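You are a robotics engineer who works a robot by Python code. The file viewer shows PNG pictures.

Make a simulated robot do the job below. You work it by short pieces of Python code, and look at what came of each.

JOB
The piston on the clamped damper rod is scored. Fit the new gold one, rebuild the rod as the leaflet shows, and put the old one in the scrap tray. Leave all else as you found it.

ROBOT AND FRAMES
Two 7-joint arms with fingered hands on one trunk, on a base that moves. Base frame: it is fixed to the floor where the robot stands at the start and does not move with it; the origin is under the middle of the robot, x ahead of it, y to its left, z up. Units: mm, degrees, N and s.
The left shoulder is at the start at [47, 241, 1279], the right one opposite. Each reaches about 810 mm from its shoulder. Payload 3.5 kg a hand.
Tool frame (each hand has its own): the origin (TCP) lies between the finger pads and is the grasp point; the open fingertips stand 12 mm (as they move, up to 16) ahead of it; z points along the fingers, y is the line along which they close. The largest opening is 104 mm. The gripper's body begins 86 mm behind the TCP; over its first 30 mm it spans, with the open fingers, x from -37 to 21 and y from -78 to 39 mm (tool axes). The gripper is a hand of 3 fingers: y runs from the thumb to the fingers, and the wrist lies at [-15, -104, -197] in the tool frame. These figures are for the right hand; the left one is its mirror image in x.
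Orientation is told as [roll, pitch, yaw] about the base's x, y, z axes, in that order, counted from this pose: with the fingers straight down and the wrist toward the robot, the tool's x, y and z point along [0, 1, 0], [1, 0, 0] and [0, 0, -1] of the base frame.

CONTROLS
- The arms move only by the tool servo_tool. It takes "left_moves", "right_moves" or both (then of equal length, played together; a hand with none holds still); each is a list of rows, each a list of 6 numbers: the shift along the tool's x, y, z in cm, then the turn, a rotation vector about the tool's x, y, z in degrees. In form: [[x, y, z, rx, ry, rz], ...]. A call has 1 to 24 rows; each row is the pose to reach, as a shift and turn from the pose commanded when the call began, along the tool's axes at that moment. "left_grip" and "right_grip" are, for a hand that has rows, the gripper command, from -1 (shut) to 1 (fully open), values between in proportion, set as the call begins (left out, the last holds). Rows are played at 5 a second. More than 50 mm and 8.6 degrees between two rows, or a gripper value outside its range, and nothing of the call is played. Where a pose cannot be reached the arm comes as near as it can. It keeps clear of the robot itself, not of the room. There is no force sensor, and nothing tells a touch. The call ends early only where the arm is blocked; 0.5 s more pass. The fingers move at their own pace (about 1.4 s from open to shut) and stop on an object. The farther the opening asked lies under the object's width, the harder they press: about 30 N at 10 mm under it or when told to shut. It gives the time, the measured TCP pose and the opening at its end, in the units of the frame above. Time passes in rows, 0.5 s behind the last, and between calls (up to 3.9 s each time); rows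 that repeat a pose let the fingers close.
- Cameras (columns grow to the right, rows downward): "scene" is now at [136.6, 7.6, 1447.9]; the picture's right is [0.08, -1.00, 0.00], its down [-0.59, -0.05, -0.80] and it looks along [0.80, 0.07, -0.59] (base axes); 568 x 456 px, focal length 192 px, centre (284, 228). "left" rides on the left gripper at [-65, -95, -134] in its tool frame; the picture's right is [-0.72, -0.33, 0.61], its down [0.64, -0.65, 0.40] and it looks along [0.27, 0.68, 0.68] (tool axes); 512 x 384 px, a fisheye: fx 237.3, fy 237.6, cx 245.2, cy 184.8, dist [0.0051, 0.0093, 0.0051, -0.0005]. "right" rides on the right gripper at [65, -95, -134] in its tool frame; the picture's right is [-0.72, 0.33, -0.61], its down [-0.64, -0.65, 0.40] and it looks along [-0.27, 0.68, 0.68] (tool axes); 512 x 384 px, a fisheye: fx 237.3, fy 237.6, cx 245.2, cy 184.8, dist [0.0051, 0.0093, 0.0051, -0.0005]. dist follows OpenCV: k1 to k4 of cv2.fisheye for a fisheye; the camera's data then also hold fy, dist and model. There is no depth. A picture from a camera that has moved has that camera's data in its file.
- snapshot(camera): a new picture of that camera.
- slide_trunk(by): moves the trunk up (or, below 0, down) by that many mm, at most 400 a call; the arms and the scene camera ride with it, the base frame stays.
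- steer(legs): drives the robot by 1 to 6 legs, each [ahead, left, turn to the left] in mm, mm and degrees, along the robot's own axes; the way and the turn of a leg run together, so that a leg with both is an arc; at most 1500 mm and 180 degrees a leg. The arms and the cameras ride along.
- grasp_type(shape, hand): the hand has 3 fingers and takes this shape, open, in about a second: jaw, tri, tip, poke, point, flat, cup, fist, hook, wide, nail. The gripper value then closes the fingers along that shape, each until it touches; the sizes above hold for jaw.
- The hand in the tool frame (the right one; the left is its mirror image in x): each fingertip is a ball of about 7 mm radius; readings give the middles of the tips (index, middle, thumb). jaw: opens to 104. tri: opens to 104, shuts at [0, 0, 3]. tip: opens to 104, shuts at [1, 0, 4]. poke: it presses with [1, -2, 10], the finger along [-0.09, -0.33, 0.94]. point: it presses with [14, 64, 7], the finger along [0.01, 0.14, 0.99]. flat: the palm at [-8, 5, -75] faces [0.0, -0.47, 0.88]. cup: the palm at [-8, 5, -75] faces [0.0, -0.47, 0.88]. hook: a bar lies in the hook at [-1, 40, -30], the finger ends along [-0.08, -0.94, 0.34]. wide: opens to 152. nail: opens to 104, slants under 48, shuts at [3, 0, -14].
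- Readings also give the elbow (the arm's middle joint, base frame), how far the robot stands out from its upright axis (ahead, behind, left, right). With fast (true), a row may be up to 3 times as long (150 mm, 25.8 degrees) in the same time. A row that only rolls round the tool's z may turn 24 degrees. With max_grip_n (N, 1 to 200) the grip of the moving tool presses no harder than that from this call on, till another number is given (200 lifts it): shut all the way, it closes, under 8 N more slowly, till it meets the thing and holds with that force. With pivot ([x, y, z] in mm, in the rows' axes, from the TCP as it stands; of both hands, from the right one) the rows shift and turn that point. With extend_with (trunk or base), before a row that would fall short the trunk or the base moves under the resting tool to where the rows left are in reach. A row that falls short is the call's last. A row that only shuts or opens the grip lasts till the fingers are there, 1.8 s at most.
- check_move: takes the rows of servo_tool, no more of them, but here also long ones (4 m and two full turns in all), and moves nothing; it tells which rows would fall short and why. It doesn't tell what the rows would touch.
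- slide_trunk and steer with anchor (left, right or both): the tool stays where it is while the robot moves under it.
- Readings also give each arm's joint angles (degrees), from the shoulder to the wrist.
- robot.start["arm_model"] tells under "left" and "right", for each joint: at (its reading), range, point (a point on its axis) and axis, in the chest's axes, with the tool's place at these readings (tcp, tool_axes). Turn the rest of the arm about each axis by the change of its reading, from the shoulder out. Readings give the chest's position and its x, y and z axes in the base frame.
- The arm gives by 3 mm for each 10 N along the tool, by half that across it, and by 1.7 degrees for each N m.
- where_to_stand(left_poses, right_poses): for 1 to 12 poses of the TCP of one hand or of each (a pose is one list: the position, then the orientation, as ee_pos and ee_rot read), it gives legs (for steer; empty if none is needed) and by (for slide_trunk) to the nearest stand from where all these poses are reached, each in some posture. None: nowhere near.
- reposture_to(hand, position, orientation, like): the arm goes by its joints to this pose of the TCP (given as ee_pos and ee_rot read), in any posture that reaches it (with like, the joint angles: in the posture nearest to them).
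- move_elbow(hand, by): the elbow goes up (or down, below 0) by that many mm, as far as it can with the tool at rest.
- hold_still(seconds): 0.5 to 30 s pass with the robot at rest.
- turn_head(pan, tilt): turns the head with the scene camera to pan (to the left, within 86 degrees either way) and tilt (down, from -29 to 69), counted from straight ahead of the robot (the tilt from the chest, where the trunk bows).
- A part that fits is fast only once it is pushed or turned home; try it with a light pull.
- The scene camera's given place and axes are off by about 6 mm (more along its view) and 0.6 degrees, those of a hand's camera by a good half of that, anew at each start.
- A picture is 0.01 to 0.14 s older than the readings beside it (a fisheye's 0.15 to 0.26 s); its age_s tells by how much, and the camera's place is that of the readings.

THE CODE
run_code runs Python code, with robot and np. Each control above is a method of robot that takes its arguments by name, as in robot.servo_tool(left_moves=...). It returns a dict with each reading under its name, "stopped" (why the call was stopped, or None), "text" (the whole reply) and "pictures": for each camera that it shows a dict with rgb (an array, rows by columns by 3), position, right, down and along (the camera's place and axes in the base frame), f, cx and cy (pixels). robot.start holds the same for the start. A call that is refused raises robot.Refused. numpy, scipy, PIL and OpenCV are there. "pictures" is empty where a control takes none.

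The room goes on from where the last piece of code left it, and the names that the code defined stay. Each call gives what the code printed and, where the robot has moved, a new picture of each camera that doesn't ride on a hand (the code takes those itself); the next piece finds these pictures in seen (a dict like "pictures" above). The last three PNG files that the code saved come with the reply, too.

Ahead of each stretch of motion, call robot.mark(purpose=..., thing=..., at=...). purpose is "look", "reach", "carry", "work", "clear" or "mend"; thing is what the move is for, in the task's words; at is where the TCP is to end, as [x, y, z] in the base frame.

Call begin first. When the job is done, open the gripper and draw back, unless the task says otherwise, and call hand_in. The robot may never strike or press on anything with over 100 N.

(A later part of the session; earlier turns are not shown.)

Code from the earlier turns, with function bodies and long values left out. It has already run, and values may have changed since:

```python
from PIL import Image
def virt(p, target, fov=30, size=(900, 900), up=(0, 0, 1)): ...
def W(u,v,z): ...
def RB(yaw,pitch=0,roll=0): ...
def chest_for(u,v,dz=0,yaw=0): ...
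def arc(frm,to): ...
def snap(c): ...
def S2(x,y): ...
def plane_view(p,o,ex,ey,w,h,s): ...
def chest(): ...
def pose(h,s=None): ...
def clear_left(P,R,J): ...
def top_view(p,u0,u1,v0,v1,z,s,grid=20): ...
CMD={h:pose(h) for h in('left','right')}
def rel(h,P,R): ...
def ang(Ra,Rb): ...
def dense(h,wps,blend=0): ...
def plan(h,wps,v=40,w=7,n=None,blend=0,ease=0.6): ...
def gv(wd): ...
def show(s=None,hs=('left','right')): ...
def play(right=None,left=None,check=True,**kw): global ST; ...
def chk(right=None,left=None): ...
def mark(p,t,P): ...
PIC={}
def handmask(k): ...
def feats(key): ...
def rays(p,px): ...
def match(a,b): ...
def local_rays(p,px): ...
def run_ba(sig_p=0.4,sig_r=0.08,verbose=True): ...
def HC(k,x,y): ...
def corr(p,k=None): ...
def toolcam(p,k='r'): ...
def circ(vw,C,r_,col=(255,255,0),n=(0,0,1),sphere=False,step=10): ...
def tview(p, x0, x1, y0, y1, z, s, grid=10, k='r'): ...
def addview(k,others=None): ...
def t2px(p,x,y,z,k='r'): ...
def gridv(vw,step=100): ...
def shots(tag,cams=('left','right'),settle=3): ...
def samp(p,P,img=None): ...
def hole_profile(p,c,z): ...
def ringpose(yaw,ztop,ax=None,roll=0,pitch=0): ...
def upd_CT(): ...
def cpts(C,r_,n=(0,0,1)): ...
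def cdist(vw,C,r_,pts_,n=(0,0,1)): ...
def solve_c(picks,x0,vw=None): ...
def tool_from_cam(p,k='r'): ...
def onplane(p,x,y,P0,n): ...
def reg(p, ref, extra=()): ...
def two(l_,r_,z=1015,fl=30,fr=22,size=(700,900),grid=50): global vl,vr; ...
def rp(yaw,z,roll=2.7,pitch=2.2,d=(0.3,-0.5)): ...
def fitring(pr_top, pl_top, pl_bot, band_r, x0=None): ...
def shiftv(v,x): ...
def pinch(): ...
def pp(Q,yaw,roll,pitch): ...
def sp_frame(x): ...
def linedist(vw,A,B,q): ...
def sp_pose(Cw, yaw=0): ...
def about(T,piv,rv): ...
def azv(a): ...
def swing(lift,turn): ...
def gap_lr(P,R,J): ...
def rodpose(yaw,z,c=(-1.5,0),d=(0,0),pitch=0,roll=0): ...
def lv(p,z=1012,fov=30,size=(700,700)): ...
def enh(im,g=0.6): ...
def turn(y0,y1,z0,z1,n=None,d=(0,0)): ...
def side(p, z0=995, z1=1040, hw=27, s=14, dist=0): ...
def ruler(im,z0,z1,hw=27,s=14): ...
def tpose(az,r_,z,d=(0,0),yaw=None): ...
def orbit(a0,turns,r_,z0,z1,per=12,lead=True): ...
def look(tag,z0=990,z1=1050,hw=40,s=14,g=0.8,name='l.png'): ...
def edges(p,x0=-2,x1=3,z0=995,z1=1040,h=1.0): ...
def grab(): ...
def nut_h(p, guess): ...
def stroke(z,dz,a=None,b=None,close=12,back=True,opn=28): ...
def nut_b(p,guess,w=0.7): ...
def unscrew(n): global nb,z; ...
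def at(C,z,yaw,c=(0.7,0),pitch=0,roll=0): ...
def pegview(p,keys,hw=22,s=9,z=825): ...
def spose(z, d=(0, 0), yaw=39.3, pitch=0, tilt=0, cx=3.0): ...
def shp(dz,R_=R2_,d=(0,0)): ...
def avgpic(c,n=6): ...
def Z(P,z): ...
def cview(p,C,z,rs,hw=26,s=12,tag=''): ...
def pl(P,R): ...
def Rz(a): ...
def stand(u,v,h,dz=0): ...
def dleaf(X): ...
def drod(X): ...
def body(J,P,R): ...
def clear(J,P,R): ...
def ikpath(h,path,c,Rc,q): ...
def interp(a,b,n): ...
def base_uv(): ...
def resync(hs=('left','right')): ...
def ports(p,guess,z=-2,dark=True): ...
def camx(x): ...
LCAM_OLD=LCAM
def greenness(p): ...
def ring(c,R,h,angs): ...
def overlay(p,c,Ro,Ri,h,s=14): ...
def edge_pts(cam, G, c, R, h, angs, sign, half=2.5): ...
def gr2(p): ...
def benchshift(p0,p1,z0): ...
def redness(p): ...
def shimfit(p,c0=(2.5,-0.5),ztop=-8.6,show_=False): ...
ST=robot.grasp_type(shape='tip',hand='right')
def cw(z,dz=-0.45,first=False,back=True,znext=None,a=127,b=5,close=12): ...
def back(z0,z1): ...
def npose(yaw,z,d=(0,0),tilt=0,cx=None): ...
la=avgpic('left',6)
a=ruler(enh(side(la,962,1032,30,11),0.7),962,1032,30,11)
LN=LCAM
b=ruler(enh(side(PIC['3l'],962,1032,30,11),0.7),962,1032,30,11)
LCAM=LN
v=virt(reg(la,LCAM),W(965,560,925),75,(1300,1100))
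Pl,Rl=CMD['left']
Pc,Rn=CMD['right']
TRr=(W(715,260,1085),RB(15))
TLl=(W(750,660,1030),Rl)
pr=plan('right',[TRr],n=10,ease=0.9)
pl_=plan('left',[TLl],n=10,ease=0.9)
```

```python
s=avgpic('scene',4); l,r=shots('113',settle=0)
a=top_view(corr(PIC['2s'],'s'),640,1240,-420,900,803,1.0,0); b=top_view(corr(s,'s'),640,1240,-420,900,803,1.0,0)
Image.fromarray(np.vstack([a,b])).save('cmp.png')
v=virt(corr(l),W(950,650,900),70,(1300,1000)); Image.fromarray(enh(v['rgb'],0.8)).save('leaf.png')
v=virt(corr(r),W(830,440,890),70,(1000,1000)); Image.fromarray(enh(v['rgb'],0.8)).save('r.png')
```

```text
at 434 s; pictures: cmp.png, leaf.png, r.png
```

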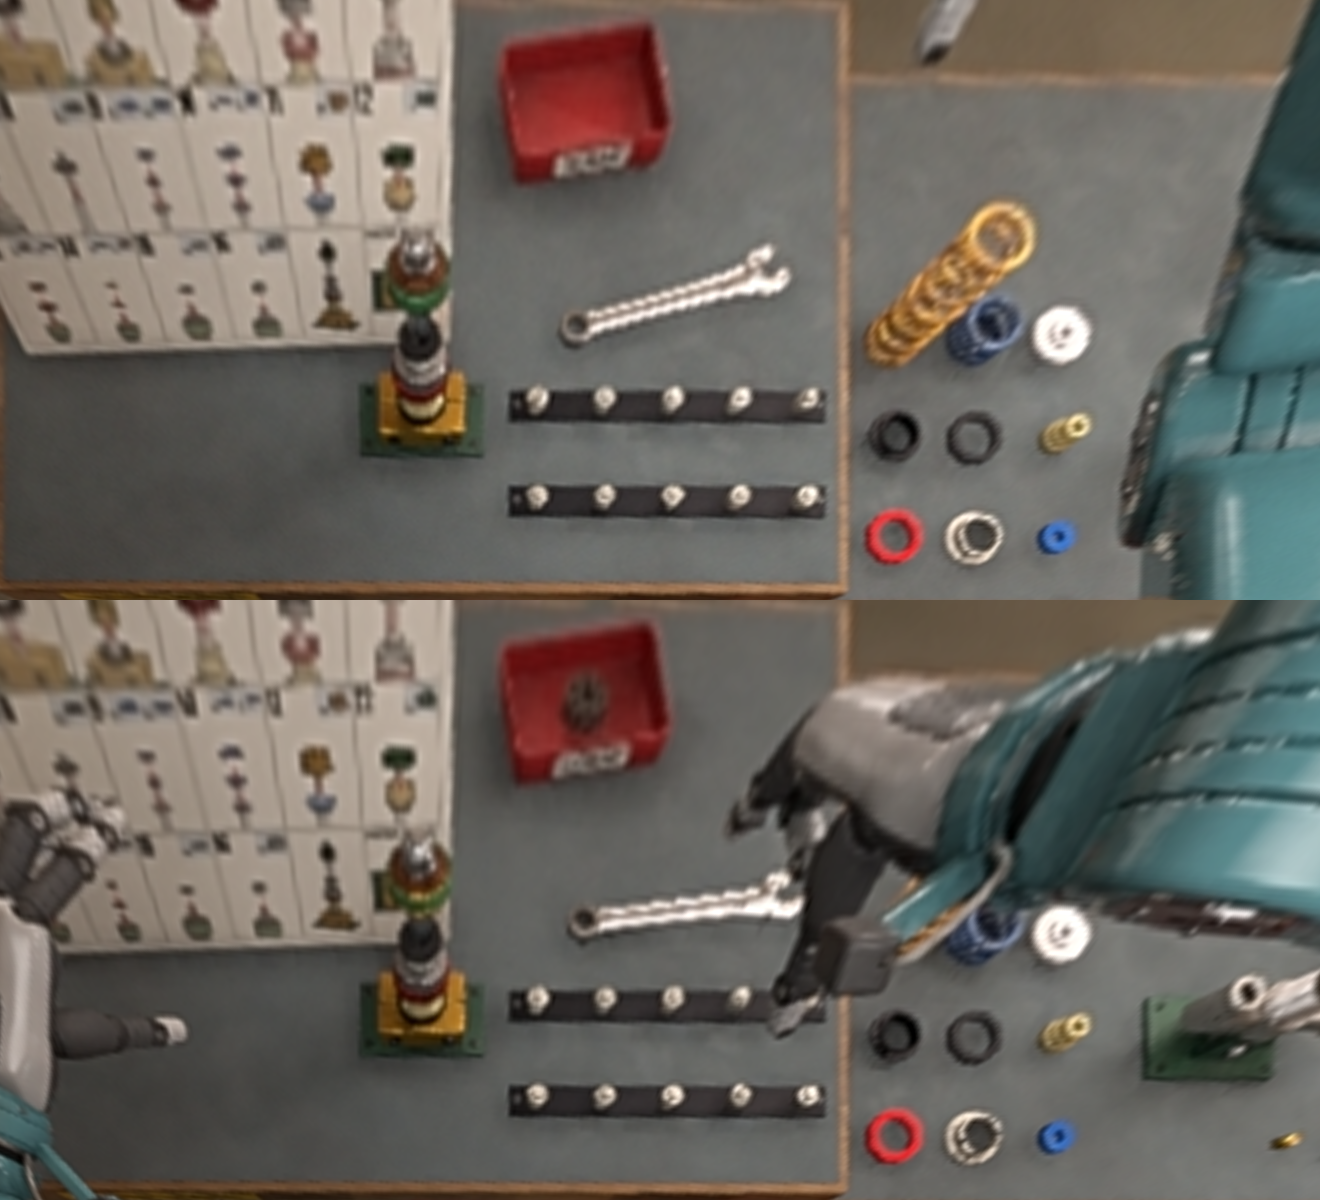

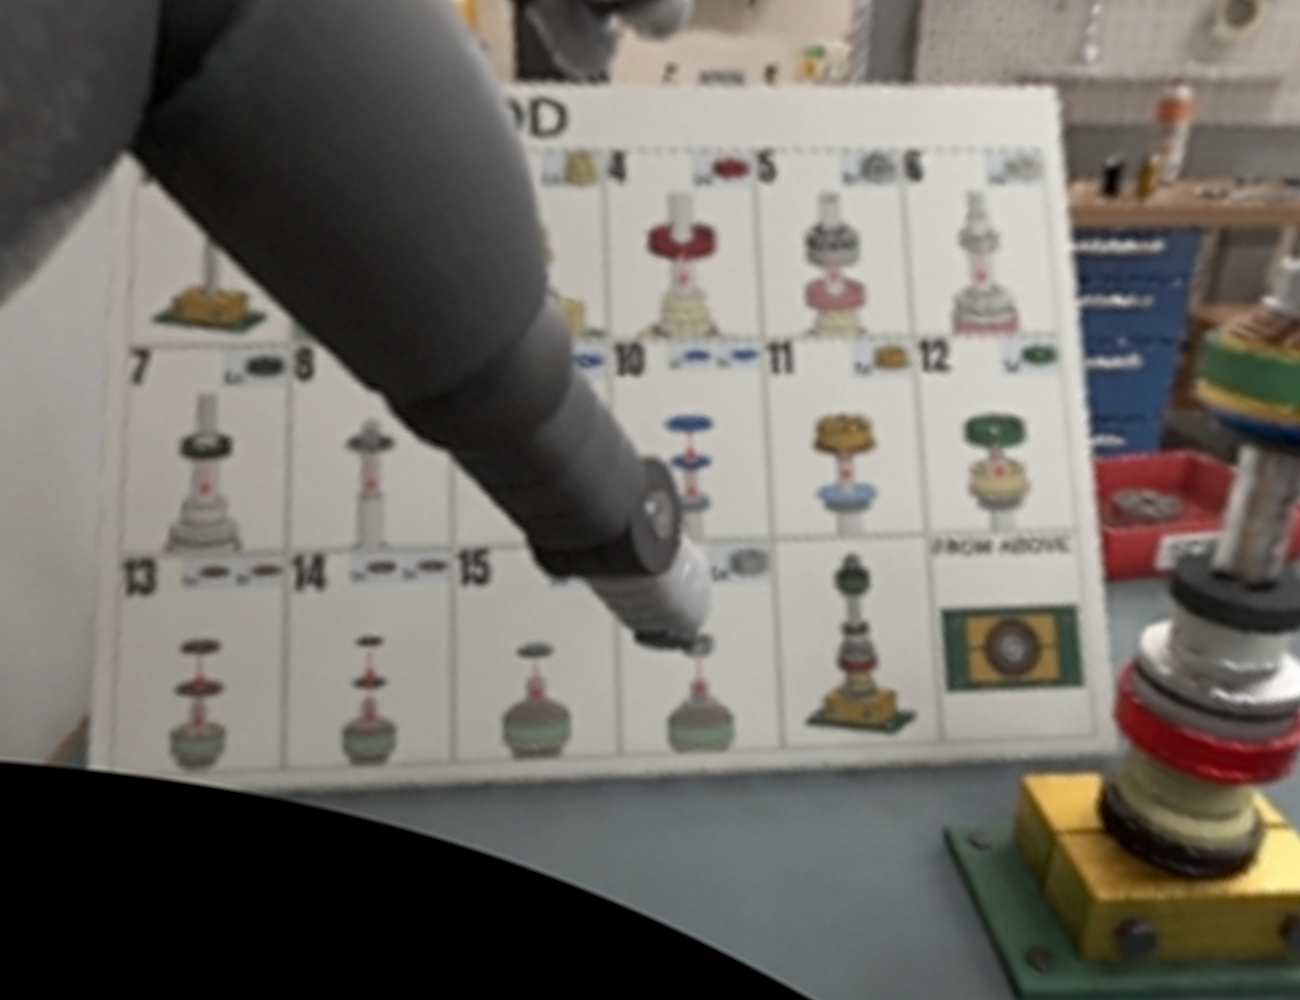

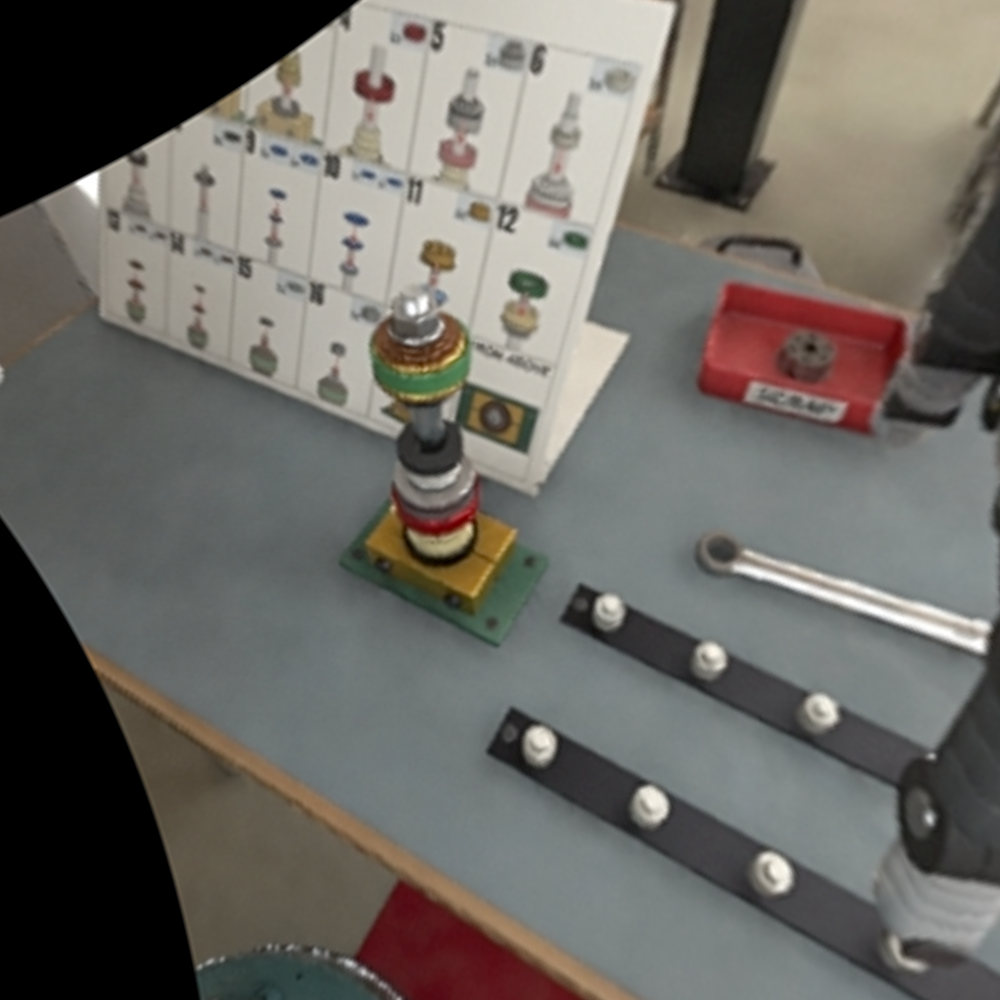

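Request:
hand_in()

```text
Handed in.
```

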